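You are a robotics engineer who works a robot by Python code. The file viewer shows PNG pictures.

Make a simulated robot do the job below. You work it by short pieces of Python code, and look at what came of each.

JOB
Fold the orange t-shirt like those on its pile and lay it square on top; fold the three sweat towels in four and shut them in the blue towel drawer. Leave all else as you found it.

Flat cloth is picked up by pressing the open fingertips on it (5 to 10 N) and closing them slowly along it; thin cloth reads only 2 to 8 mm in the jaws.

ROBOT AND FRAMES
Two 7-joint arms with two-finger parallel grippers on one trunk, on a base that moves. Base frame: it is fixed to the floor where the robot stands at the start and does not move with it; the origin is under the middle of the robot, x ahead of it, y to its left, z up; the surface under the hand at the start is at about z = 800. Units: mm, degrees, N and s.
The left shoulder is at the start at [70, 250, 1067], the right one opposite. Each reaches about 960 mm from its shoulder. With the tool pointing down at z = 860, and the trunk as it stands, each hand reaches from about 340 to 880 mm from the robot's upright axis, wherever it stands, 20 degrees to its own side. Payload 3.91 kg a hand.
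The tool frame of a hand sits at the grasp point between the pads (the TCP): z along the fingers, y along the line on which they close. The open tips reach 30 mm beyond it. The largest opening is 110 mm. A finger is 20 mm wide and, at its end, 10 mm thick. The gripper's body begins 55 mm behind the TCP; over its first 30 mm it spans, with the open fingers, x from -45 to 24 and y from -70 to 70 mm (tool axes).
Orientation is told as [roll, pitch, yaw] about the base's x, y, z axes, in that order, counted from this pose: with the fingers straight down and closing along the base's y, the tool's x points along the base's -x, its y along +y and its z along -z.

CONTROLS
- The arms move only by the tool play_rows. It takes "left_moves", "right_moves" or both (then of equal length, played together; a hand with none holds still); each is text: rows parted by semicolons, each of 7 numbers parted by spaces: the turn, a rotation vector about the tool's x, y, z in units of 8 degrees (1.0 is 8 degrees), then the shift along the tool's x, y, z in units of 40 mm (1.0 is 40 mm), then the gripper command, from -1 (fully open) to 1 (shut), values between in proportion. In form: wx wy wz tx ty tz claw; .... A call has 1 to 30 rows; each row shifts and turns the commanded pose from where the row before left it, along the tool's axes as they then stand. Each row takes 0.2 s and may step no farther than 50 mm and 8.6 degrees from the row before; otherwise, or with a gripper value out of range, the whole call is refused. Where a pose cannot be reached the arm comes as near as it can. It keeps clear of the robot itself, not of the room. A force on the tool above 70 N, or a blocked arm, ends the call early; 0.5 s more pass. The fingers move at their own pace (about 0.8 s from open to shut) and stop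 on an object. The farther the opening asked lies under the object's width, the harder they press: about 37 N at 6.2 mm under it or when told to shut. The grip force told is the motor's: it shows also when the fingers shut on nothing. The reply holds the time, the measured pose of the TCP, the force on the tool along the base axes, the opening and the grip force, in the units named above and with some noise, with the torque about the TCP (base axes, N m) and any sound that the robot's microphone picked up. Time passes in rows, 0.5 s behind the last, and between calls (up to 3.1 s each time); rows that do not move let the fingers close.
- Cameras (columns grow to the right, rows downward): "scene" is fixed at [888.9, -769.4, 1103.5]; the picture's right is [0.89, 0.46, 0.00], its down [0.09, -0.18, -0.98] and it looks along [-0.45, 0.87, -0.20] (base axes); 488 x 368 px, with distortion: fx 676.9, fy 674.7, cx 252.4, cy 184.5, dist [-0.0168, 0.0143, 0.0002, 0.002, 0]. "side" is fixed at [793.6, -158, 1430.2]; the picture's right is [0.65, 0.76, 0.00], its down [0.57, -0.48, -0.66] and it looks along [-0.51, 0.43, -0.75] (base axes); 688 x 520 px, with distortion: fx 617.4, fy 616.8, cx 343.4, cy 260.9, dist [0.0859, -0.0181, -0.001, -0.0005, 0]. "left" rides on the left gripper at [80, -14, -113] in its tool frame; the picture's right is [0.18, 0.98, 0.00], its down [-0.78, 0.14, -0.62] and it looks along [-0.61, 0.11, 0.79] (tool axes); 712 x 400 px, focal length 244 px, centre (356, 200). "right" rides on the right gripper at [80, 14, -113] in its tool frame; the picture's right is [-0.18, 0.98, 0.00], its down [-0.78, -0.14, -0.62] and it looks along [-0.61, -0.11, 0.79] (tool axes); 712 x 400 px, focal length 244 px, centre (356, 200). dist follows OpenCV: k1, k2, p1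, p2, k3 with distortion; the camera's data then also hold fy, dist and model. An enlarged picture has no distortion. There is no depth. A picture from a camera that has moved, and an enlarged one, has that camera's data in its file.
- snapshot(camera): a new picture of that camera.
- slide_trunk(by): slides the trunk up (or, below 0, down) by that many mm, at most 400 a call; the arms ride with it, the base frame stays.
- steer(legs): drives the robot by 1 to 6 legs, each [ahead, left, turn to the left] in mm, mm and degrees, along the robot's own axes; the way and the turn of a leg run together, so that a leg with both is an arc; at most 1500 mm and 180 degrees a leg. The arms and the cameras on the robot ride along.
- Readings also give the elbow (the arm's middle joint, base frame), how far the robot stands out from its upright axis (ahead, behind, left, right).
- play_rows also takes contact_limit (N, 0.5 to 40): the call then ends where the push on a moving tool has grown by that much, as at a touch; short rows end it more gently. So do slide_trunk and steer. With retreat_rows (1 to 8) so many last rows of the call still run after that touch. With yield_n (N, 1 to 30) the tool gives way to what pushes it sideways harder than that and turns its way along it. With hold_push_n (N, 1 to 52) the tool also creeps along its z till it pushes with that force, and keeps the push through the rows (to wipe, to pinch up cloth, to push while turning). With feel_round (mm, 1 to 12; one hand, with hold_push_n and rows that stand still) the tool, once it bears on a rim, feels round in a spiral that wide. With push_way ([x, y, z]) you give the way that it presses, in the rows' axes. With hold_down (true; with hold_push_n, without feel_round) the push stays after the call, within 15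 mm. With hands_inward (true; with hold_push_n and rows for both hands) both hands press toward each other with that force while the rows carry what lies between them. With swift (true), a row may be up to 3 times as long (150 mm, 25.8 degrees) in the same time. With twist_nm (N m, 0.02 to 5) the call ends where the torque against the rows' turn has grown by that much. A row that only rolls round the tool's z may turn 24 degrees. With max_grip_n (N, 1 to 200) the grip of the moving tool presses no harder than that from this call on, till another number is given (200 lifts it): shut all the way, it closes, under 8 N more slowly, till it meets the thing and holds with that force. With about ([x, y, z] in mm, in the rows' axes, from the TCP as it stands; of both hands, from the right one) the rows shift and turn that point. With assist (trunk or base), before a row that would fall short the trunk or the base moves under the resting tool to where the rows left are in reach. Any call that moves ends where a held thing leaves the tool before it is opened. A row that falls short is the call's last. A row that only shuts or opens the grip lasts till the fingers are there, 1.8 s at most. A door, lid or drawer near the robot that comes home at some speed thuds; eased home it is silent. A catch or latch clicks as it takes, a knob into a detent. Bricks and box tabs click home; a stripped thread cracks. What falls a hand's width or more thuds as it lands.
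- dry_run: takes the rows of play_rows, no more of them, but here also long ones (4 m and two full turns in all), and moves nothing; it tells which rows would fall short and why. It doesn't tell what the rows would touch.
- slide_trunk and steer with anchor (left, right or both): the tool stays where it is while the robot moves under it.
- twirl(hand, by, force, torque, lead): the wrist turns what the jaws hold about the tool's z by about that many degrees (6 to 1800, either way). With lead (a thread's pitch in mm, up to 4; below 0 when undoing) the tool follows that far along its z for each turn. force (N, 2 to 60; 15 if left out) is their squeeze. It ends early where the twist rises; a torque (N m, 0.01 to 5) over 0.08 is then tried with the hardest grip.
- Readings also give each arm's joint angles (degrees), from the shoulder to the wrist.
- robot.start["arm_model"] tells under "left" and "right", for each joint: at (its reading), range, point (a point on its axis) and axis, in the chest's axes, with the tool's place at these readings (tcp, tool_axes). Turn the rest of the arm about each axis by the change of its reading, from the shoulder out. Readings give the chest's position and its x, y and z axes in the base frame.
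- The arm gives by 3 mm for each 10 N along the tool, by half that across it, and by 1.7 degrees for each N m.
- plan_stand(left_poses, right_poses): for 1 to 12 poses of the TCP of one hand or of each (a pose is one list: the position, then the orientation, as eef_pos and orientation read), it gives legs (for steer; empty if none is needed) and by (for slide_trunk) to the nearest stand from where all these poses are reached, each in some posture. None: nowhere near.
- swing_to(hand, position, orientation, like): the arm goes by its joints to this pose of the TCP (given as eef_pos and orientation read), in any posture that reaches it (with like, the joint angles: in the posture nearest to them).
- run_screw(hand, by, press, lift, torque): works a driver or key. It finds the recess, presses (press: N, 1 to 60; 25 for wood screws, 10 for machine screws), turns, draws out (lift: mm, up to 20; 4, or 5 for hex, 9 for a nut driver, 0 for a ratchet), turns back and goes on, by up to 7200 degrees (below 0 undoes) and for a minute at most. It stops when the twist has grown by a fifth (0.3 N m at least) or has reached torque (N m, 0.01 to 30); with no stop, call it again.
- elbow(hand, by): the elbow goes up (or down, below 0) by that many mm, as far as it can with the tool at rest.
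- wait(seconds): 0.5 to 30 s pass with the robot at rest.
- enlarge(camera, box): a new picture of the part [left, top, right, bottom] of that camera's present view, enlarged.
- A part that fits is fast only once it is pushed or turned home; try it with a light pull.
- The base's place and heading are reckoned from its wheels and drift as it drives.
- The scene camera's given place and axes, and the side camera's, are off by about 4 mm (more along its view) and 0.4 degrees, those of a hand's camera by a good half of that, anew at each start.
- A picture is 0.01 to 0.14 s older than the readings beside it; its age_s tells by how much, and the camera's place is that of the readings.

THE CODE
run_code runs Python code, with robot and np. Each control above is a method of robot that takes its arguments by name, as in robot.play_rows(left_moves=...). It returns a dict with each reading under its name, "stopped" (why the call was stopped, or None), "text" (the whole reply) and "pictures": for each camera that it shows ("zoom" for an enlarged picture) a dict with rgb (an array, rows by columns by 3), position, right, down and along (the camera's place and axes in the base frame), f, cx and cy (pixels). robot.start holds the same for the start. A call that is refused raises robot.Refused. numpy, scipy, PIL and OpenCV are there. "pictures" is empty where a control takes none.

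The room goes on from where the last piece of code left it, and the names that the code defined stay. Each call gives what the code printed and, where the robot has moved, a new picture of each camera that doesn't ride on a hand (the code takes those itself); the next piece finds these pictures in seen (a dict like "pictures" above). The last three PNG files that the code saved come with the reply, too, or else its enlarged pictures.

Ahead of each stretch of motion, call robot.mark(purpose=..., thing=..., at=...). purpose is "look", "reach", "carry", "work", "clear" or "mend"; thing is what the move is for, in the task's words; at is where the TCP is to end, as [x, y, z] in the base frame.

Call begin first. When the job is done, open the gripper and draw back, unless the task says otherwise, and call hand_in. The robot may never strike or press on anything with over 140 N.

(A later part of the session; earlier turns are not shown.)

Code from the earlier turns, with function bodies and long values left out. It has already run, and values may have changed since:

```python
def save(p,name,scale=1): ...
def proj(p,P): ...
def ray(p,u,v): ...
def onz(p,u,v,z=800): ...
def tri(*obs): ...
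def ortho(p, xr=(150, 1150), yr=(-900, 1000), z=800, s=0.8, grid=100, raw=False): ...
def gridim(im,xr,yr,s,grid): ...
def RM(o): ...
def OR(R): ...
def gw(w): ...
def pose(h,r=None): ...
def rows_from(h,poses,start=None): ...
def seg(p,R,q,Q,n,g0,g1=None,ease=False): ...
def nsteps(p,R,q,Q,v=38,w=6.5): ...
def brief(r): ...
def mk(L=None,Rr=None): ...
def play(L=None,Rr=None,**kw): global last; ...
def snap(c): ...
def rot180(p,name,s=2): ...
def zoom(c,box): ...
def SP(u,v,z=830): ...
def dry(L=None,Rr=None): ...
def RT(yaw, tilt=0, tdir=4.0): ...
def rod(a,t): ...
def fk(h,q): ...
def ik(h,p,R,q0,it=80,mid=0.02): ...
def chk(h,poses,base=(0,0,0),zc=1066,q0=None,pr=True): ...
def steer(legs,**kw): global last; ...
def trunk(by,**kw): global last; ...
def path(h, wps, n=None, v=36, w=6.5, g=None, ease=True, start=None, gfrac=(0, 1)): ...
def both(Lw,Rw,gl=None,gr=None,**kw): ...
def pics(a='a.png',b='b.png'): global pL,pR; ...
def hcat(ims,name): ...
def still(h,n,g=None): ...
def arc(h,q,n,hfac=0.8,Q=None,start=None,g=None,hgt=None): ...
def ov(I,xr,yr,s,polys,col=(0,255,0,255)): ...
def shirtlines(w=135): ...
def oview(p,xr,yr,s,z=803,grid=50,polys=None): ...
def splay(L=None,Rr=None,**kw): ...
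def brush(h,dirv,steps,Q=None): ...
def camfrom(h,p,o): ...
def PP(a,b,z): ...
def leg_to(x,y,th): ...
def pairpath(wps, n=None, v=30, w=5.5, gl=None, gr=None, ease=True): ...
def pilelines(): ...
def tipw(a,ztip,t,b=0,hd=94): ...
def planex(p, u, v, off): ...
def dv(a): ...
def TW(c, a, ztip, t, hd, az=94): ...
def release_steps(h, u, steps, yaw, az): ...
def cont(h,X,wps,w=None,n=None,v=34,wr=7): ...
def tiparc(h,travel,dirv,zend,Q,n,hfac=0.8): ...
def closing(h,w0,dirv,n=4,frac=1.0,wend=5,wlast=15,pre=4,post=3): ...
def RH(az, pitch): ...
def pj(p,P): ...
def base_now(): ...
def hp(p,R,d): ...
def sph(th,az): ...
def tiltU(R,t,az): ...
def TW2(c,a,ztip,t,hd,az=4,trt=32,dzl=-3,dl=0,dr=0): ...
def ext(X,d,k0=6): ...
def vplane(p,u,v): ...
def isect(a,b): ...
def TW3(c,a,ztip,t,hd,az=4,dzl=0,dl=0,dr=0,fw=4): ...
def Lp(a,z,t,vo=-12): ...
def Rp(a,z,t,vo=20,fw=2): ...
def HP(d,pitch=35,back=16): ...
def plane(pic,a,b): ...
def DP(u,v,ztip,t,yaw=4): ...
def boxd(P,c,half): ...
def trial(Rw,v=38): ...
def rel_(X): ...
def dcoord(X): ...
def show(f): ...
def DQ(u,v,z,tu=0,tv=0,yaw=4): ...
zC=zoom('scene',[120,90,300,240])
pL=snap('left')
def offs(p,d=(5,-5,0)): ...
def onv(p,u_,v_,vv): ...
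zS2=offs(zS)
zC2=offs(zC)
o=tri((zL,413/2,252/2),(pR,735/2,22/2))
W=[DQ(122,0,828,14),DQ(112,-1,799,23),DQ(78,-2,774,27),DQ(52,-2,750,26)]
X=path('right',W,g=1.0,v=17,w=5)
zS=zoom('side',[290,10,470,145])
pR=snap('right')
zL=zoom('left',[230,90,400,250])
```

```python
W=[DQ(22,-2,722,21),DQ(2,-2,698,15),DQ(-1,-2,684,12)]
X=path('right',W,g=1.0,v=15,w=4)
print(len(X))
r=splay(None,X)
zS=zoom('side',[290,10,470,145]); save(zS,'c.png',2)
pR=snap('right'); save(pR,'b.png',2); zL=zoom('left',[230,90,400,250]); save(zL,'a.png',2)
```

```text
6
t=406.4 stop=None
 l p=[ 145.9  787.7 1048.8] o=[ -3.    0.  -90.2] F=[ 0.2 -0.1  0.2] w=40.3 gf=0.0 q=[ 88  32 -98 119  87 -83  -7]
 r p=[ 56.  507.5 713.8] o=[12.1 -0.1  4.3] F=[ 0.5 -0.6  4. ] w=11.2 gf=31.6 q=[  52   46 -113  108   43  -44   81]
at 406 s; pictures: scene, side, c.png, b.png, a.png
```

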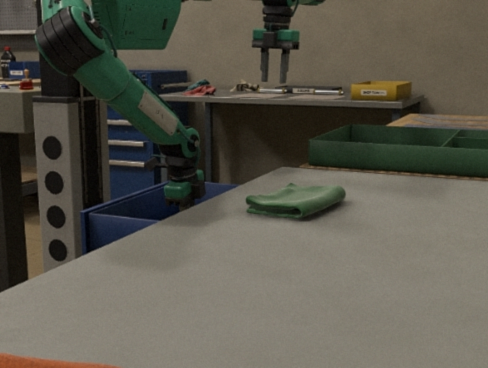

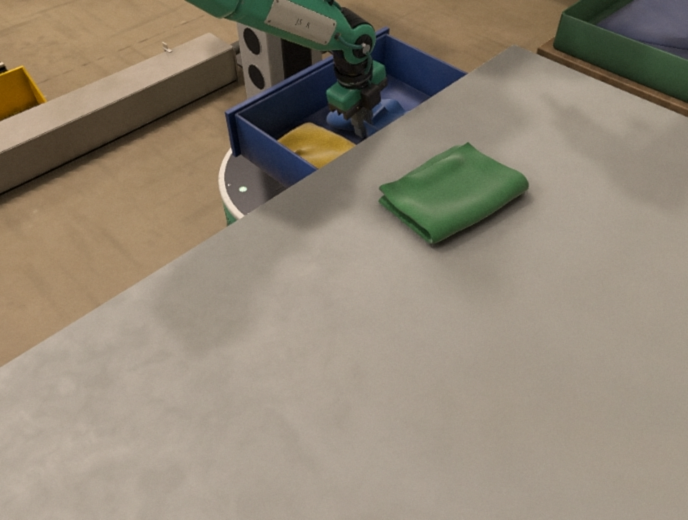

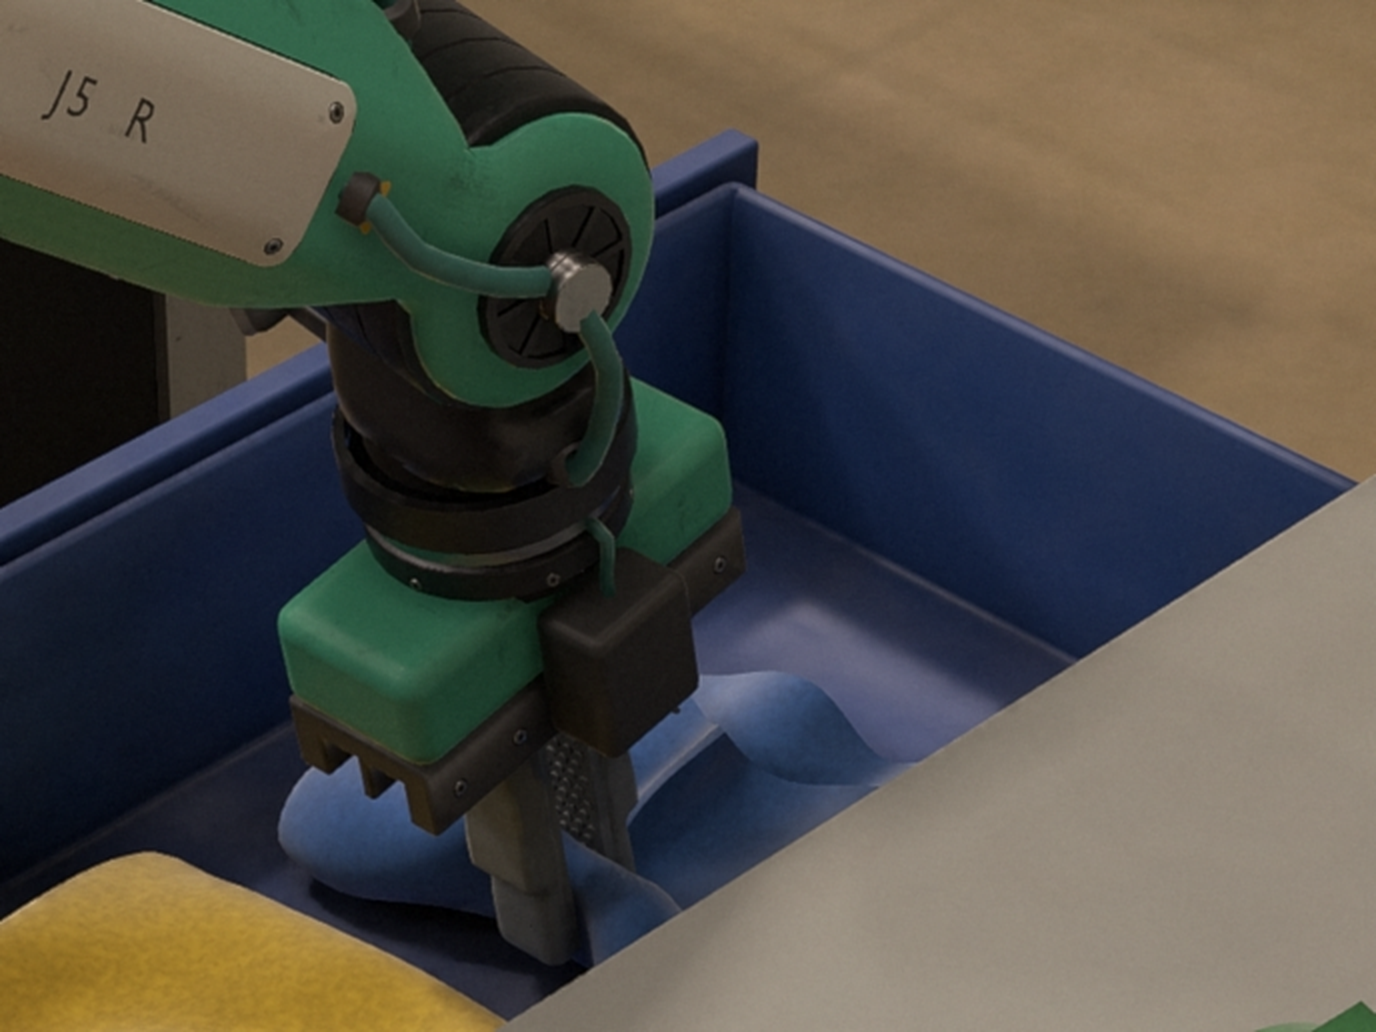

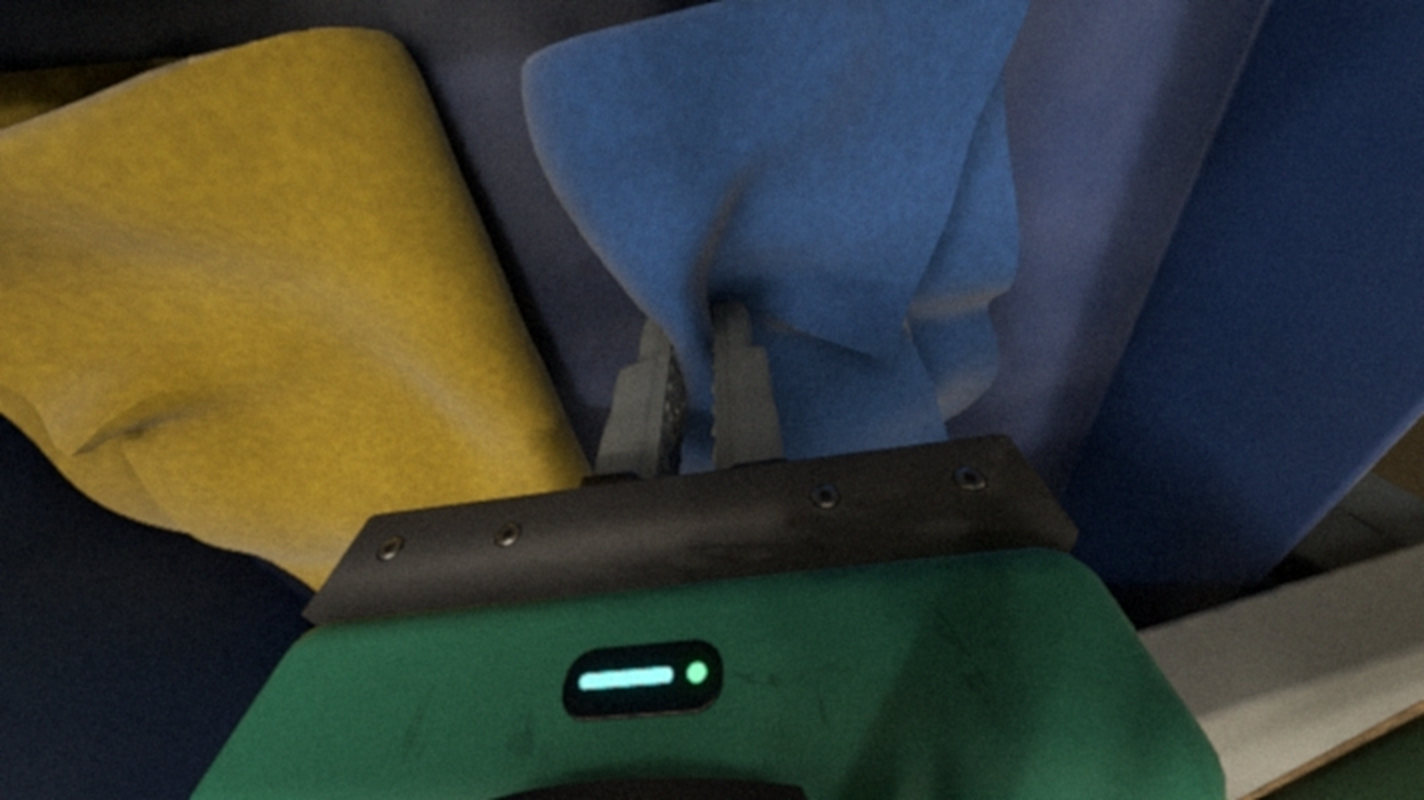

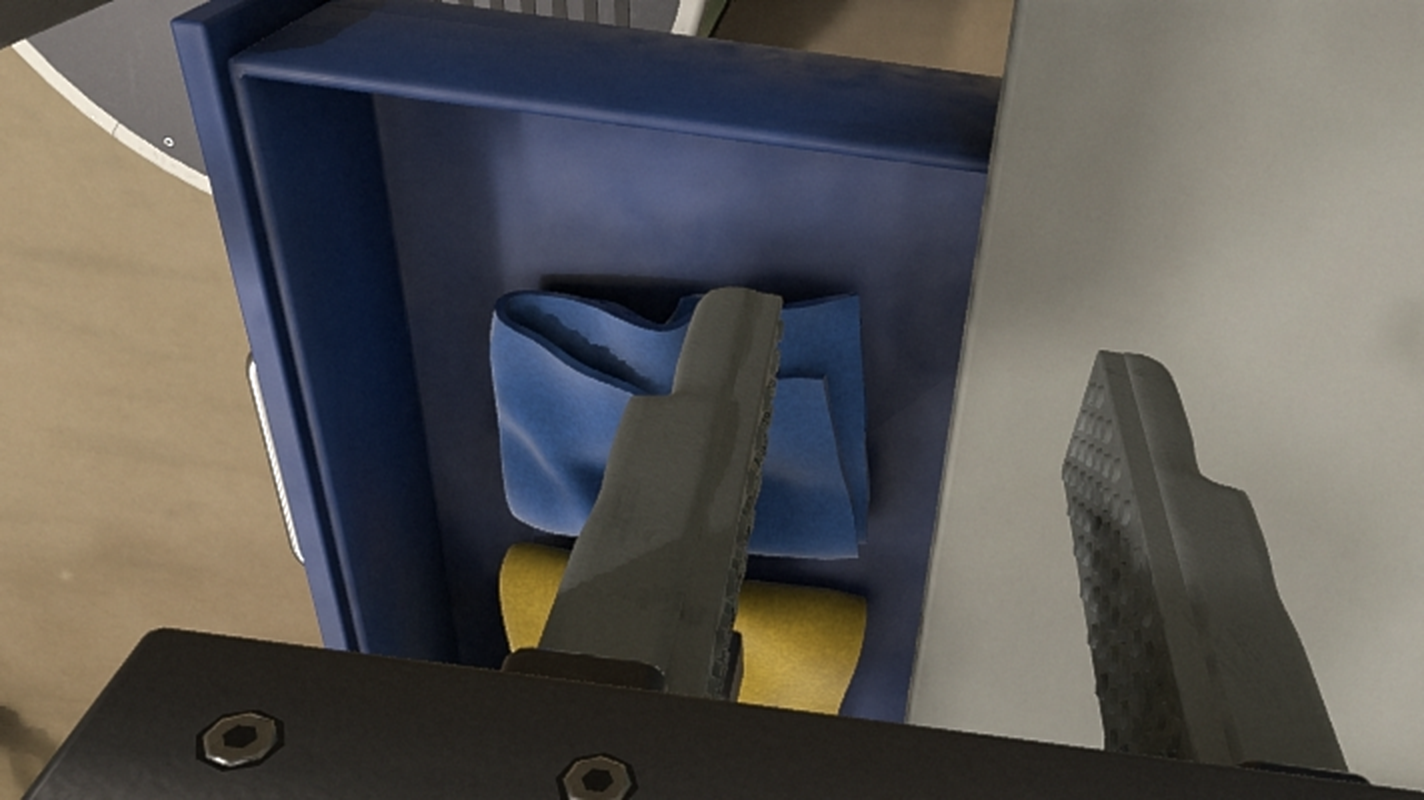

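```python
zL2=zoom('left',[270,135,350,185]); 
from PIL import Image
def bright(p,name,g=0.6,s=2):
    a=(255*(np.array(p['rgb'])/255.)**g).astype(np.uint8); Image.fromarray(a).resize((a.shape[1]*s,a.shape[0]*s),Image.LANCZOS).save(name)
bright(zL2,'a.png',0.55)
im=oview(pR,(-80,180),(420,730),3.0,z=688,grid=50); im.save('b.png')
for n,b,z in [('near top corner',(500,300),705),('arch',(680,300),700),('far corner',(858,295),682),('far spine',(858,556),690),('near spine',(510,510),695)]:
    print(n,np.round(dcoord(onz(zL,b[0]/2,b[1]/2,z))))
o=tri((zL,520/2,293/2),(pR,1028/2,2/2)); print(np.round(dcoord(o[0])),o[1])
o=tri((offs(zS),775/2,673/2),(pR,1003/2,295/2)); print('arch',np.round(dcoord(o[0])),o[1])
o=tri((offs(zS),720/2,725/2),(pR,907/2,320/2)); print('kink',np.round(dcoord(o[0])),o[1])
```

```text
near top corner [-68. 101. 705.]
arch [  6. 108. 700.]
far corner [ 79. 111. 682.]
far spine [ 90. -24. 690.]
near spine [-79. -16. 695.]
[-69.  95. 685.] [2.8387663168188215, 2.838766316818779]
arch [ -4.  84. 713.] [0.9286299564272991, 0.9286299564274471]
kink [ -1.  57. 710.] [2.778641223645825, 2.778641223645686]
at 406 s; pictures: a.png, b.png
```

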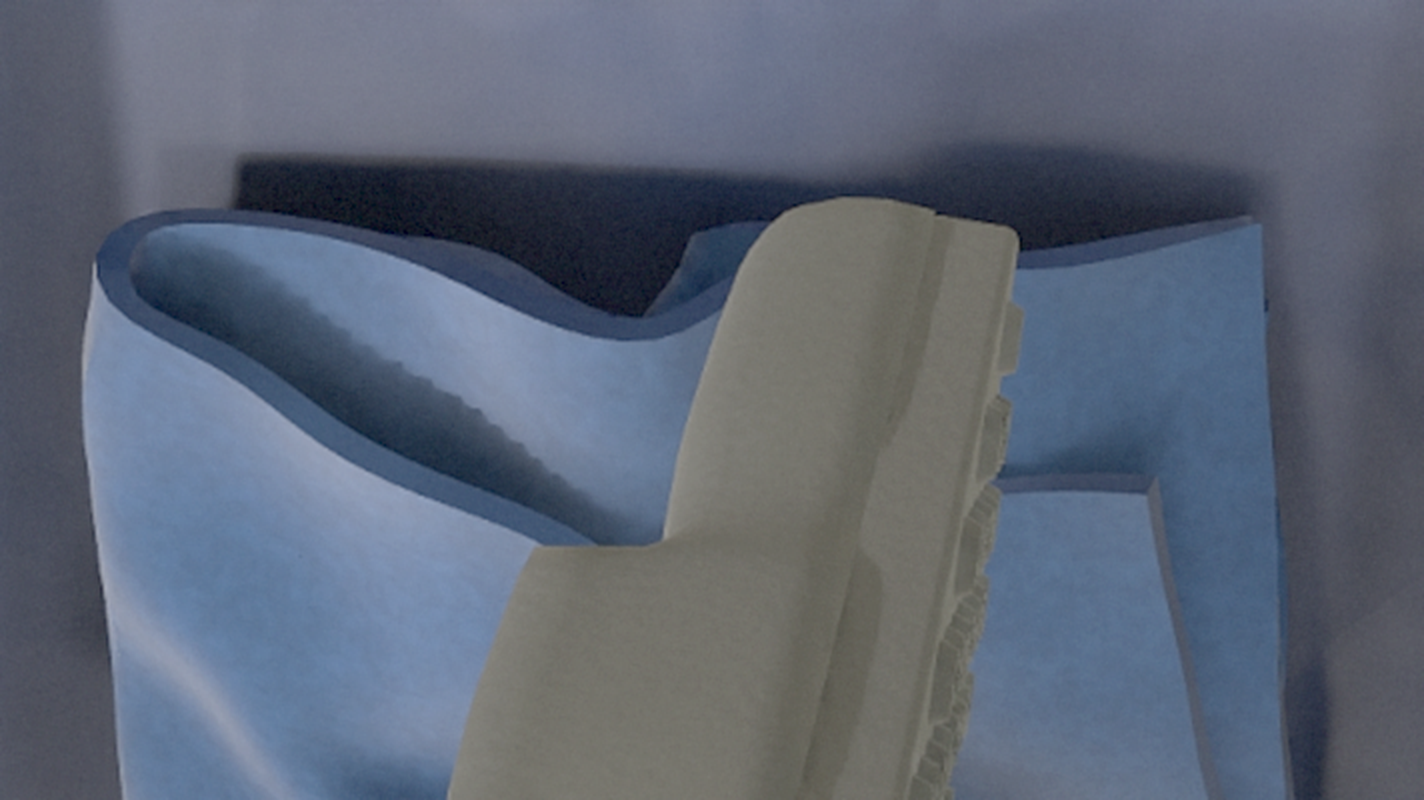

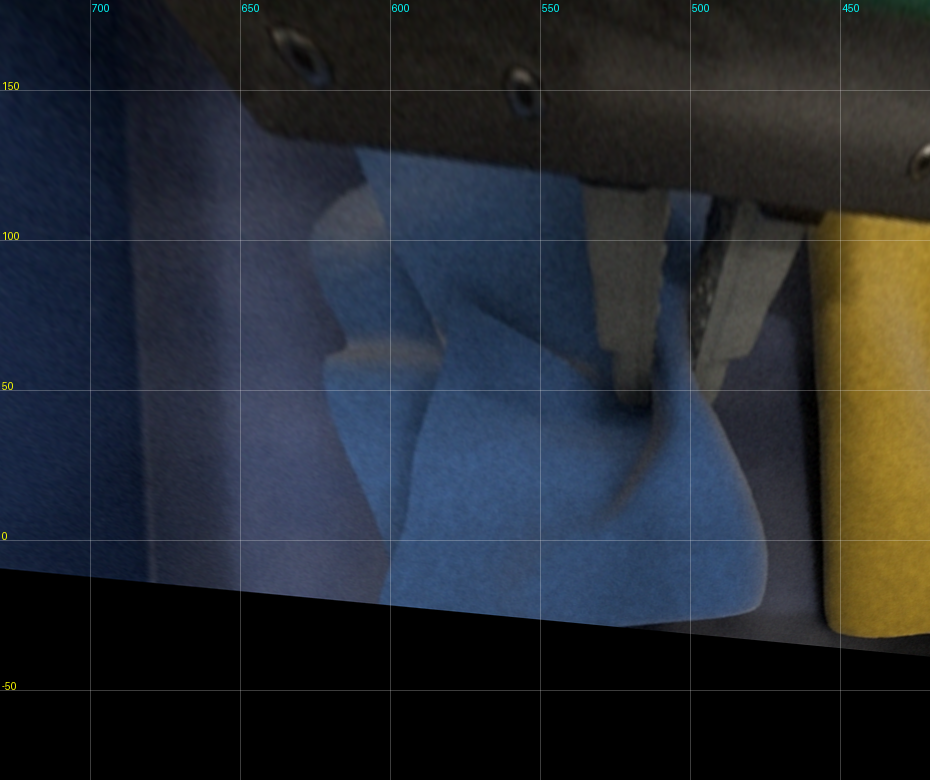

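```python
X=path('right',[DQ(12,-2,687,13),DQ(79,-2,687,14)],g=1.0,v=14,w=4)
print(len(X))
robot.mark(purpose='carry',thing='blue sweat towel',at=[float(a) for a in X[-1][0]])
r=splay(None,X)
zS=zoom('side',[290,10,470,145]); save(zS,'c.png',2)
pR=snap('right'); bright(pR,'b.png',0.7); zL=zoom('left',[230,90,400,250]); bright(zL,'a.png',0.7)
```

```text
7
t=408.3 stop=None
 l p=[ 145.9  787.9 1048.7] o=[ -3.    0.  -90.2] F=[ 0.  -0.3  0.2] w=40.3 gf=0.1 q=[ 88  32 -98 119  87 -83  -7]
 r p=[ 51.4 585.7 716.3] o=[13.8  0.2  3.8] F=[ 0.3 -1.   1.6] w=11.2 gf=31.7 q=[  50   37 -110  106   42  -48   87]
at 408 s; pictures: scene, side, c.png, b.png, a.png
```

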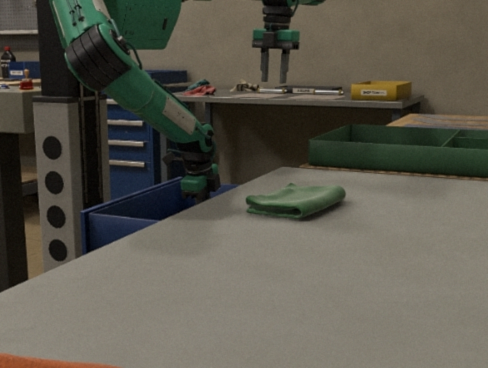

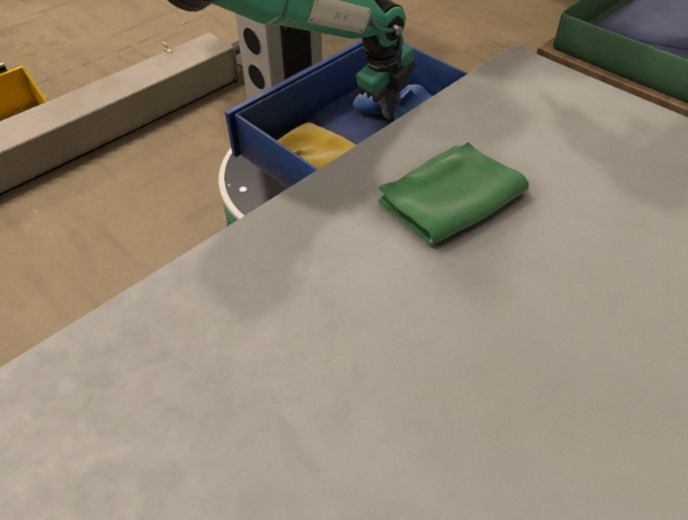

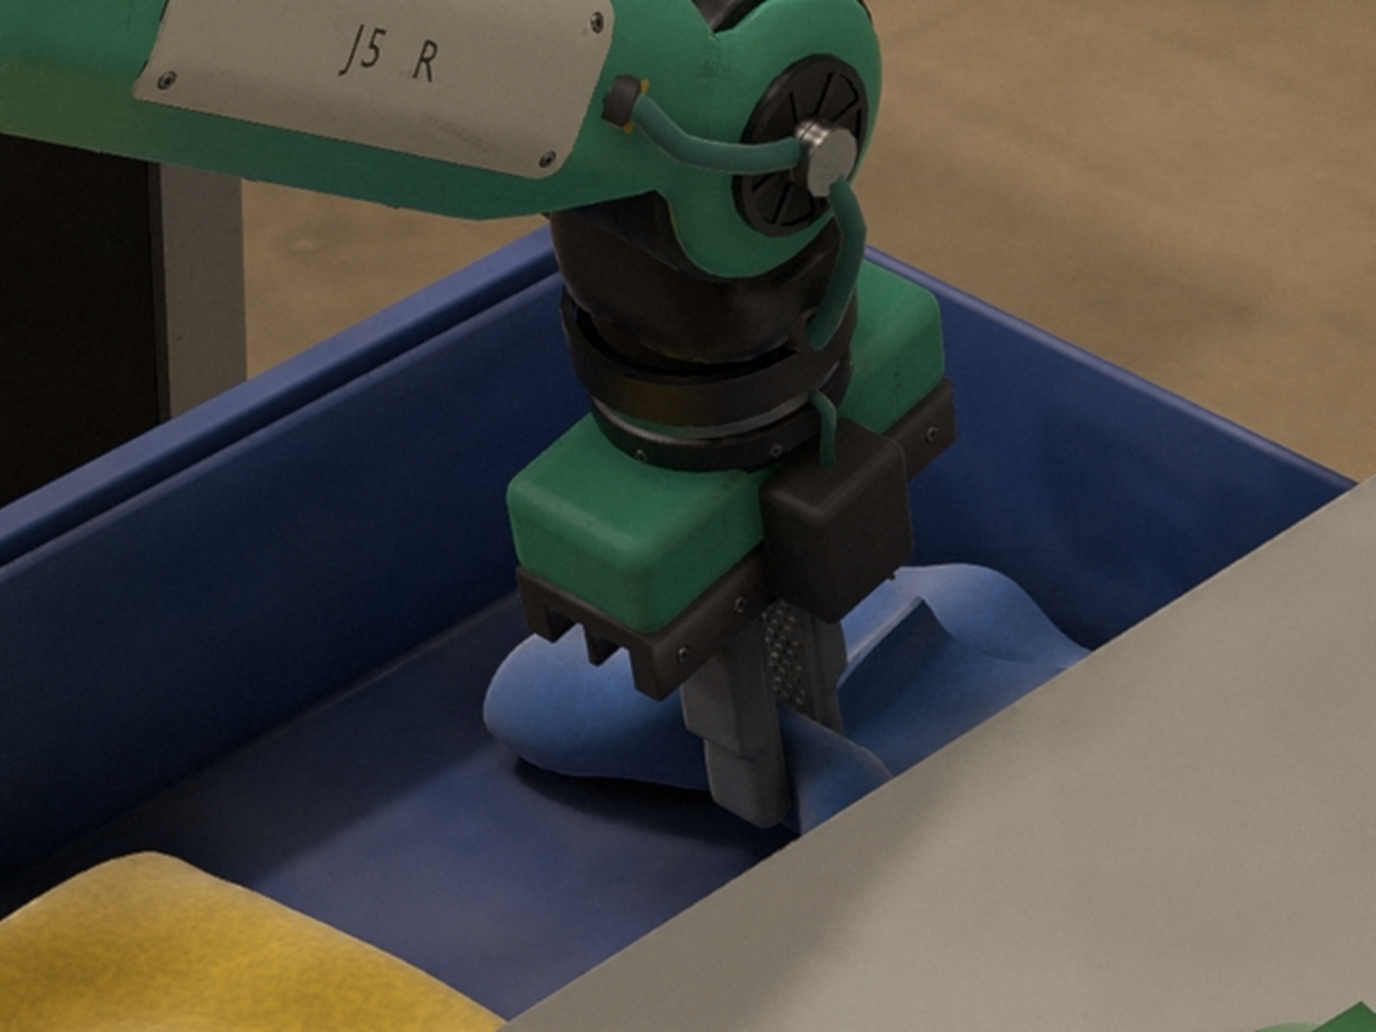

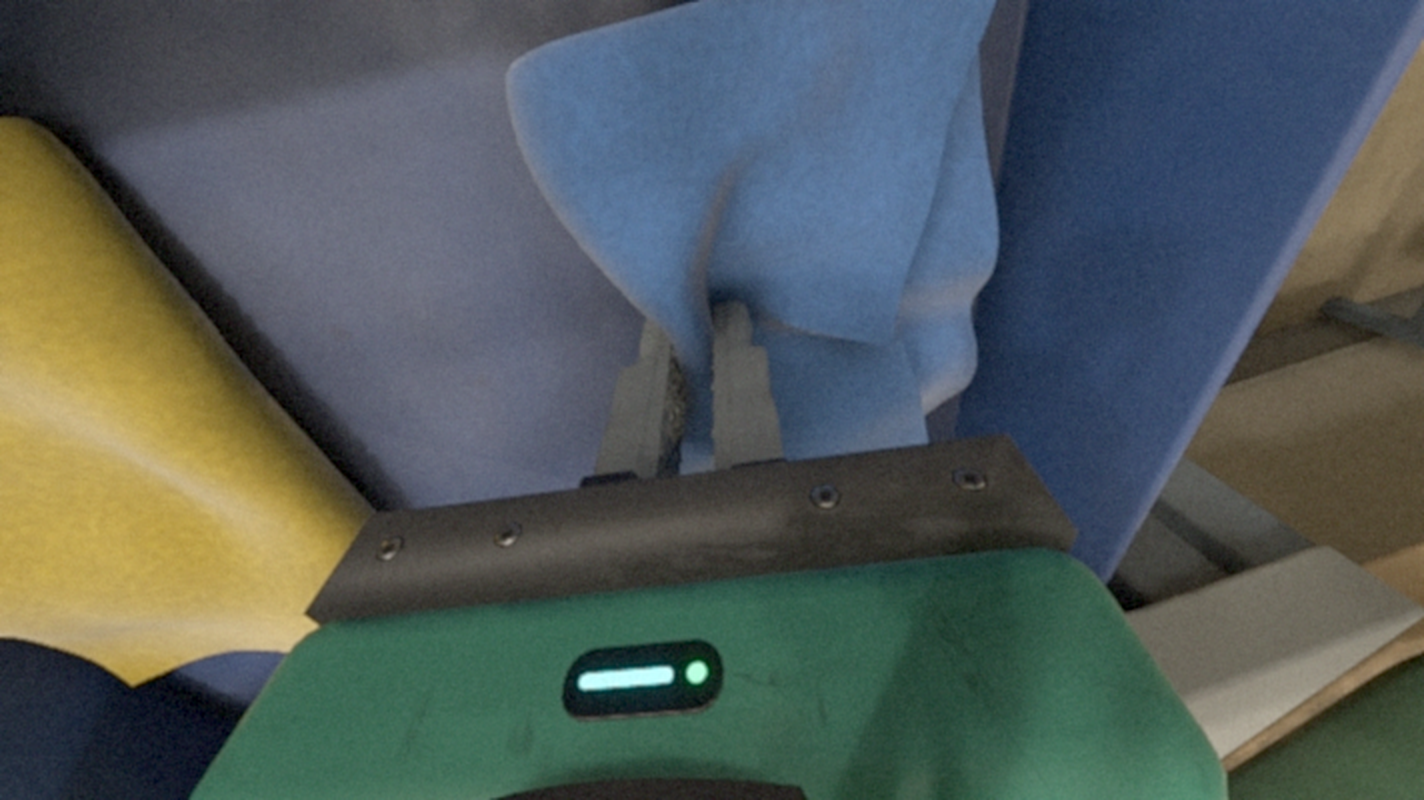

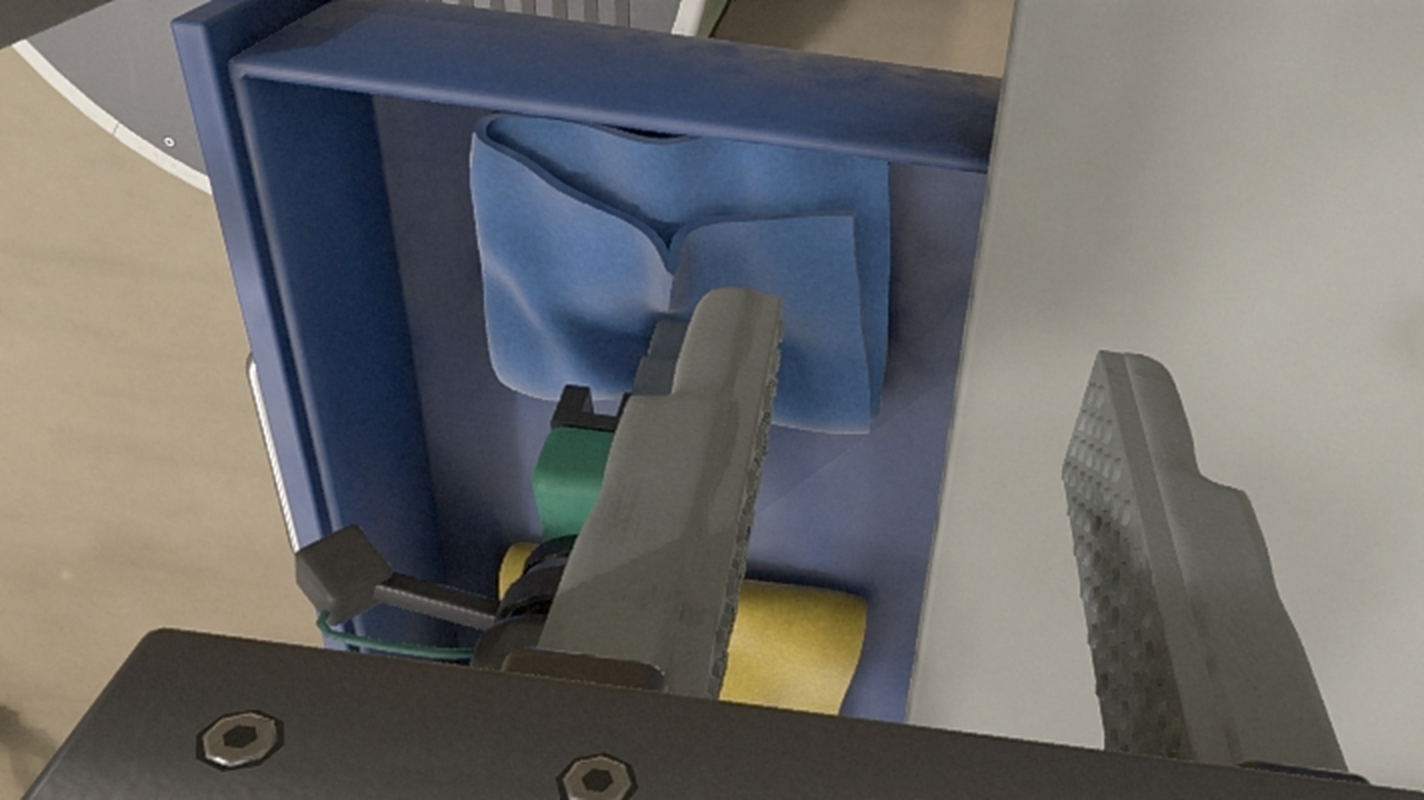

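```python
X=[DQ(76,-2,688,14)+(gw(20),),DQ(71,-2,689,14)+(gw(32),),DQ(65,-2,692,14)+(gw(44),),DQ(61,-2,701,13)+(gw(46),)]
X=cont('right',X,[DQ(60,-6,735,9),DQ(100,-30,755,2,3)],w=40,v=20)
robot.mark(purpose='clear',thing='blue sweat towel',at=[float(a) for a in X[-1][0]])
r=splay(None,X)
zS=zoom('side',[290,10,470,145]); bright(zS,'c.png',0.7)
pR=snap('right'); bright(pR,'b.png',0.7); zL=zoom('left',[230,90,400,250]); bright(zL,'a.png',0.7)
```

```text
t=410.7 stop=None
 l p=[ 145.9  787.7 1048.7] o=[ -3.    0.  -90.2] F=[ 0.2 -0.2  0.2] w=40.3 gf=0.1 q=[ 88  32 -98 119  87 -83  -7]
 r p=[ 18.4 610.7 783.9] o=[ 2.3 -3.2  4.1] F=[ 0.1 -0.5  0.2] w=41.0 gf=0.0 q=[  54   31 -111  118   38  -73  101]
at 411 s; pictures: scene, side, c.png, b.png, a.png
```

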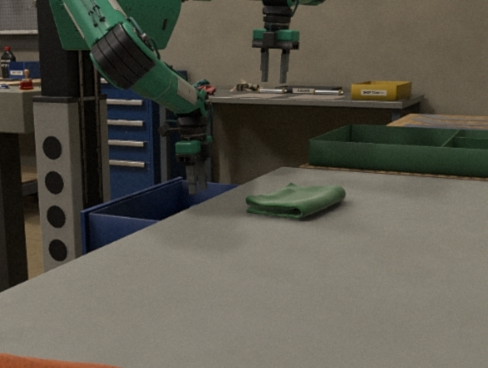

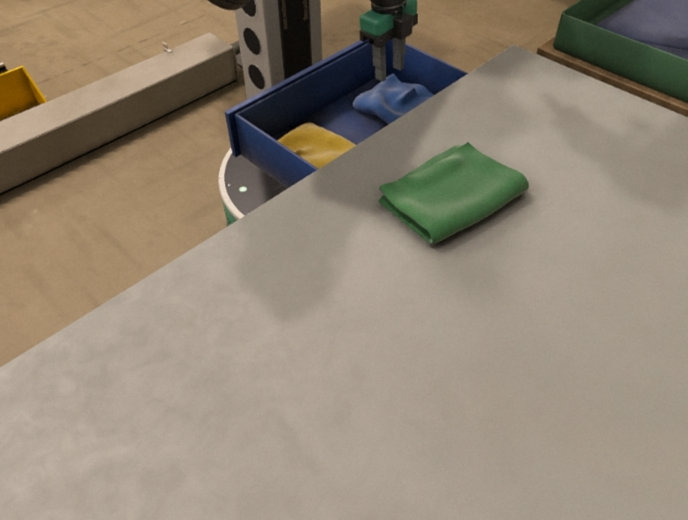

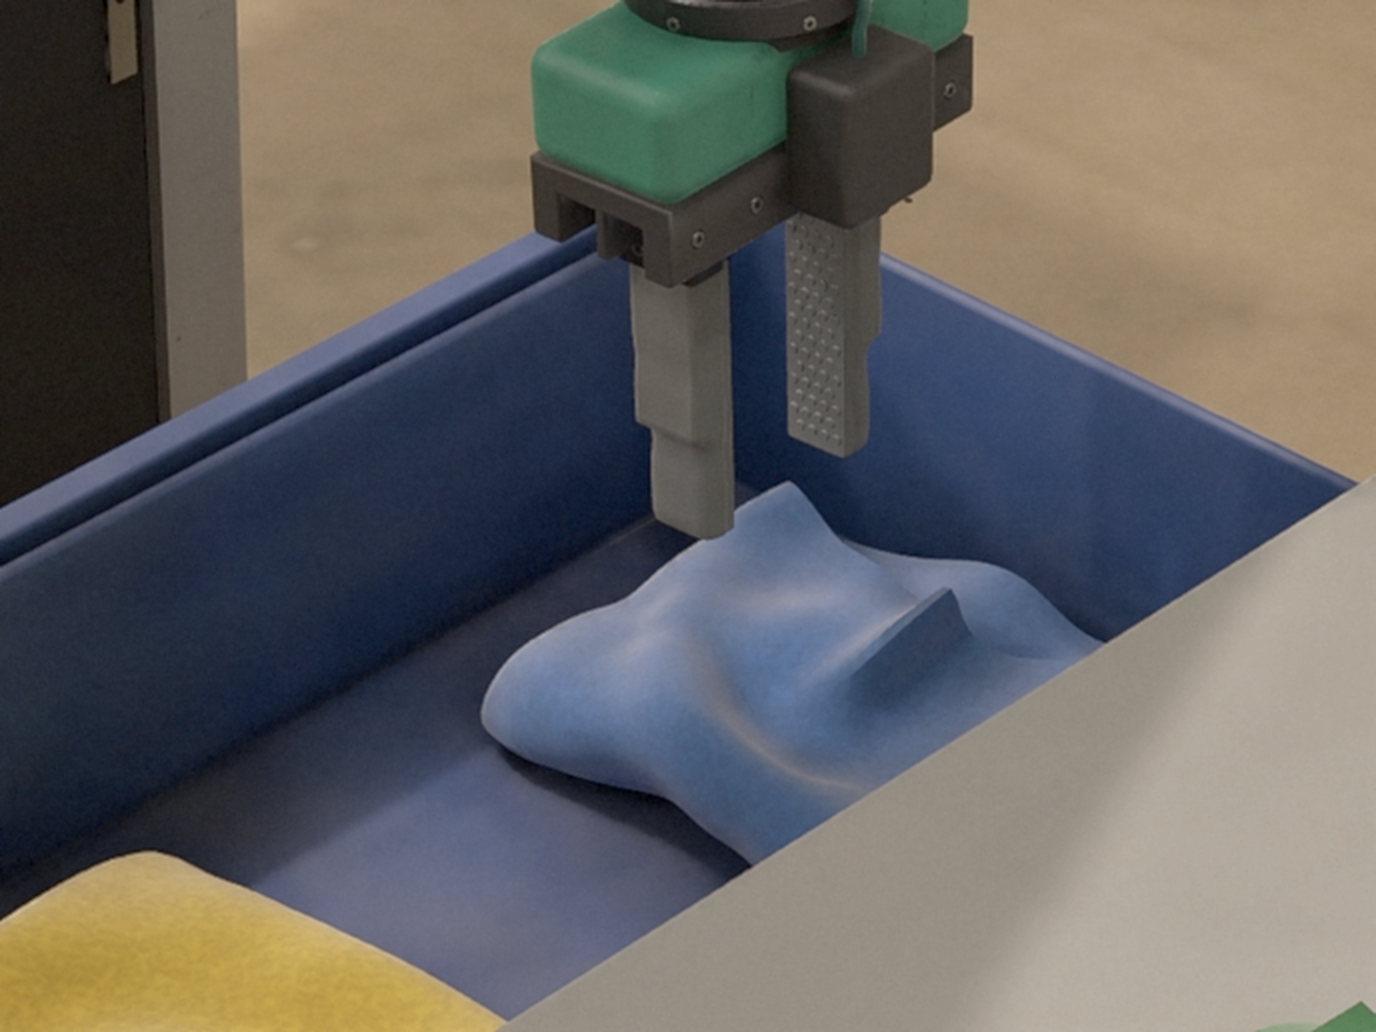

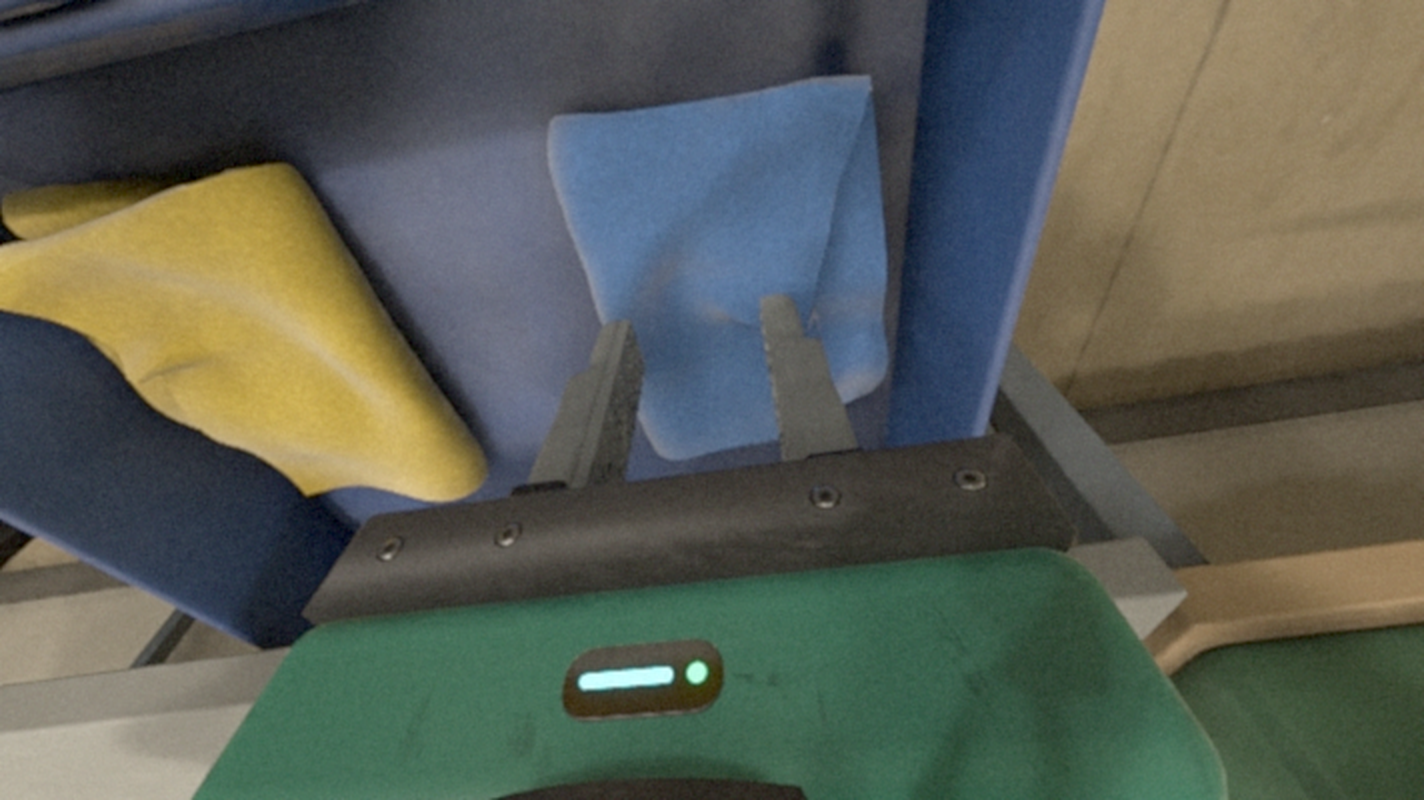

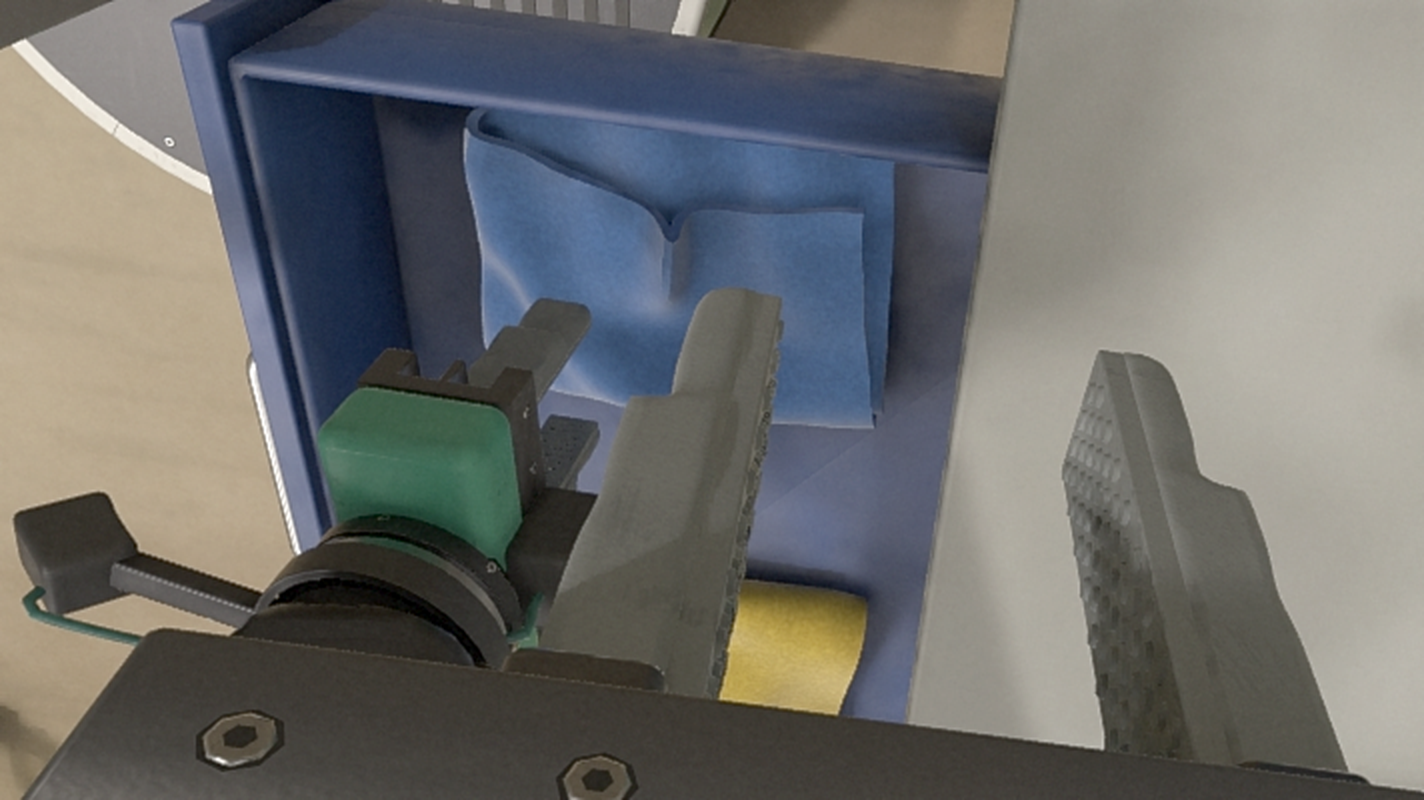

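```python
o=tri((offs(zS),790/2,483/2),(pR,870/2,77/2)); print('near top corner',np.round(dcoord(o[0])),o[1])
o=tri((offs(zS),948/2,590/2),(zL,672/2,236/2)); print('kink',np.round(dcoord(o[0])),o[1])
o=tri((offs(zS),490/2,700/2),(pR,552/2,125/2)); print('near spine',np.round(dcoord(o[0])),o[1])
print('far',np.round(dcoord(onz(zL,893/2,165/2,682))),np.round(dcoord(onz(zL,873/2,427/2,690))))
X=path('right',[DQ(128,-36,725,0,5),DQ(133,-38,692,0,6)],g=gw(40),v=18)
X=cont('right',X,[DQ(133,-64,691,0,6)],w=40,n=5)
robot.mark(purpose='work',thing='blue sweat towel',at=[float(a) for a in X[-1][0]])
r=splay(None,X)
zS=zoom('side',[290,10,470,145]); bright(zS,'c.png',0.7)
pR=snap('right'); bright(pR,'b.png',0.7); zL=zoom('left',[230,90,400,250]); bright(zL,'a.png',0.7)
```

```text
near top corner [-81. 170. 697.] [3.8968011226075183, 3.8968011226076444]
kink [  6. 143. 716.] [1.2266994302750065, 1.226699430274972]
near spine [-84.  54. 682.] [4.048859927375658, 4.048859927375687]
far [ 89. 169. 682.] [ 91.  51. 690.]
t=413.7 stop=None
 l p=[ 146.2  788.4 1048.3] o=[ -3.    0.  -90.2] F=[ 0.2 -0.2  0.2] w=40.3 gf=0.0 q=[ 88  32 -98 119  87 -83  -7]
 r p=[-18.4 641.5 721. ] o=[-0.3 -5.9  3.8] F=[0.2 0.4 1.6] w=40.0 gf=0.1 q=[  46   23 -114  110   29  -74  106]
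at 414 s; pictures: scene, side, c.png, b.png, a.png
```

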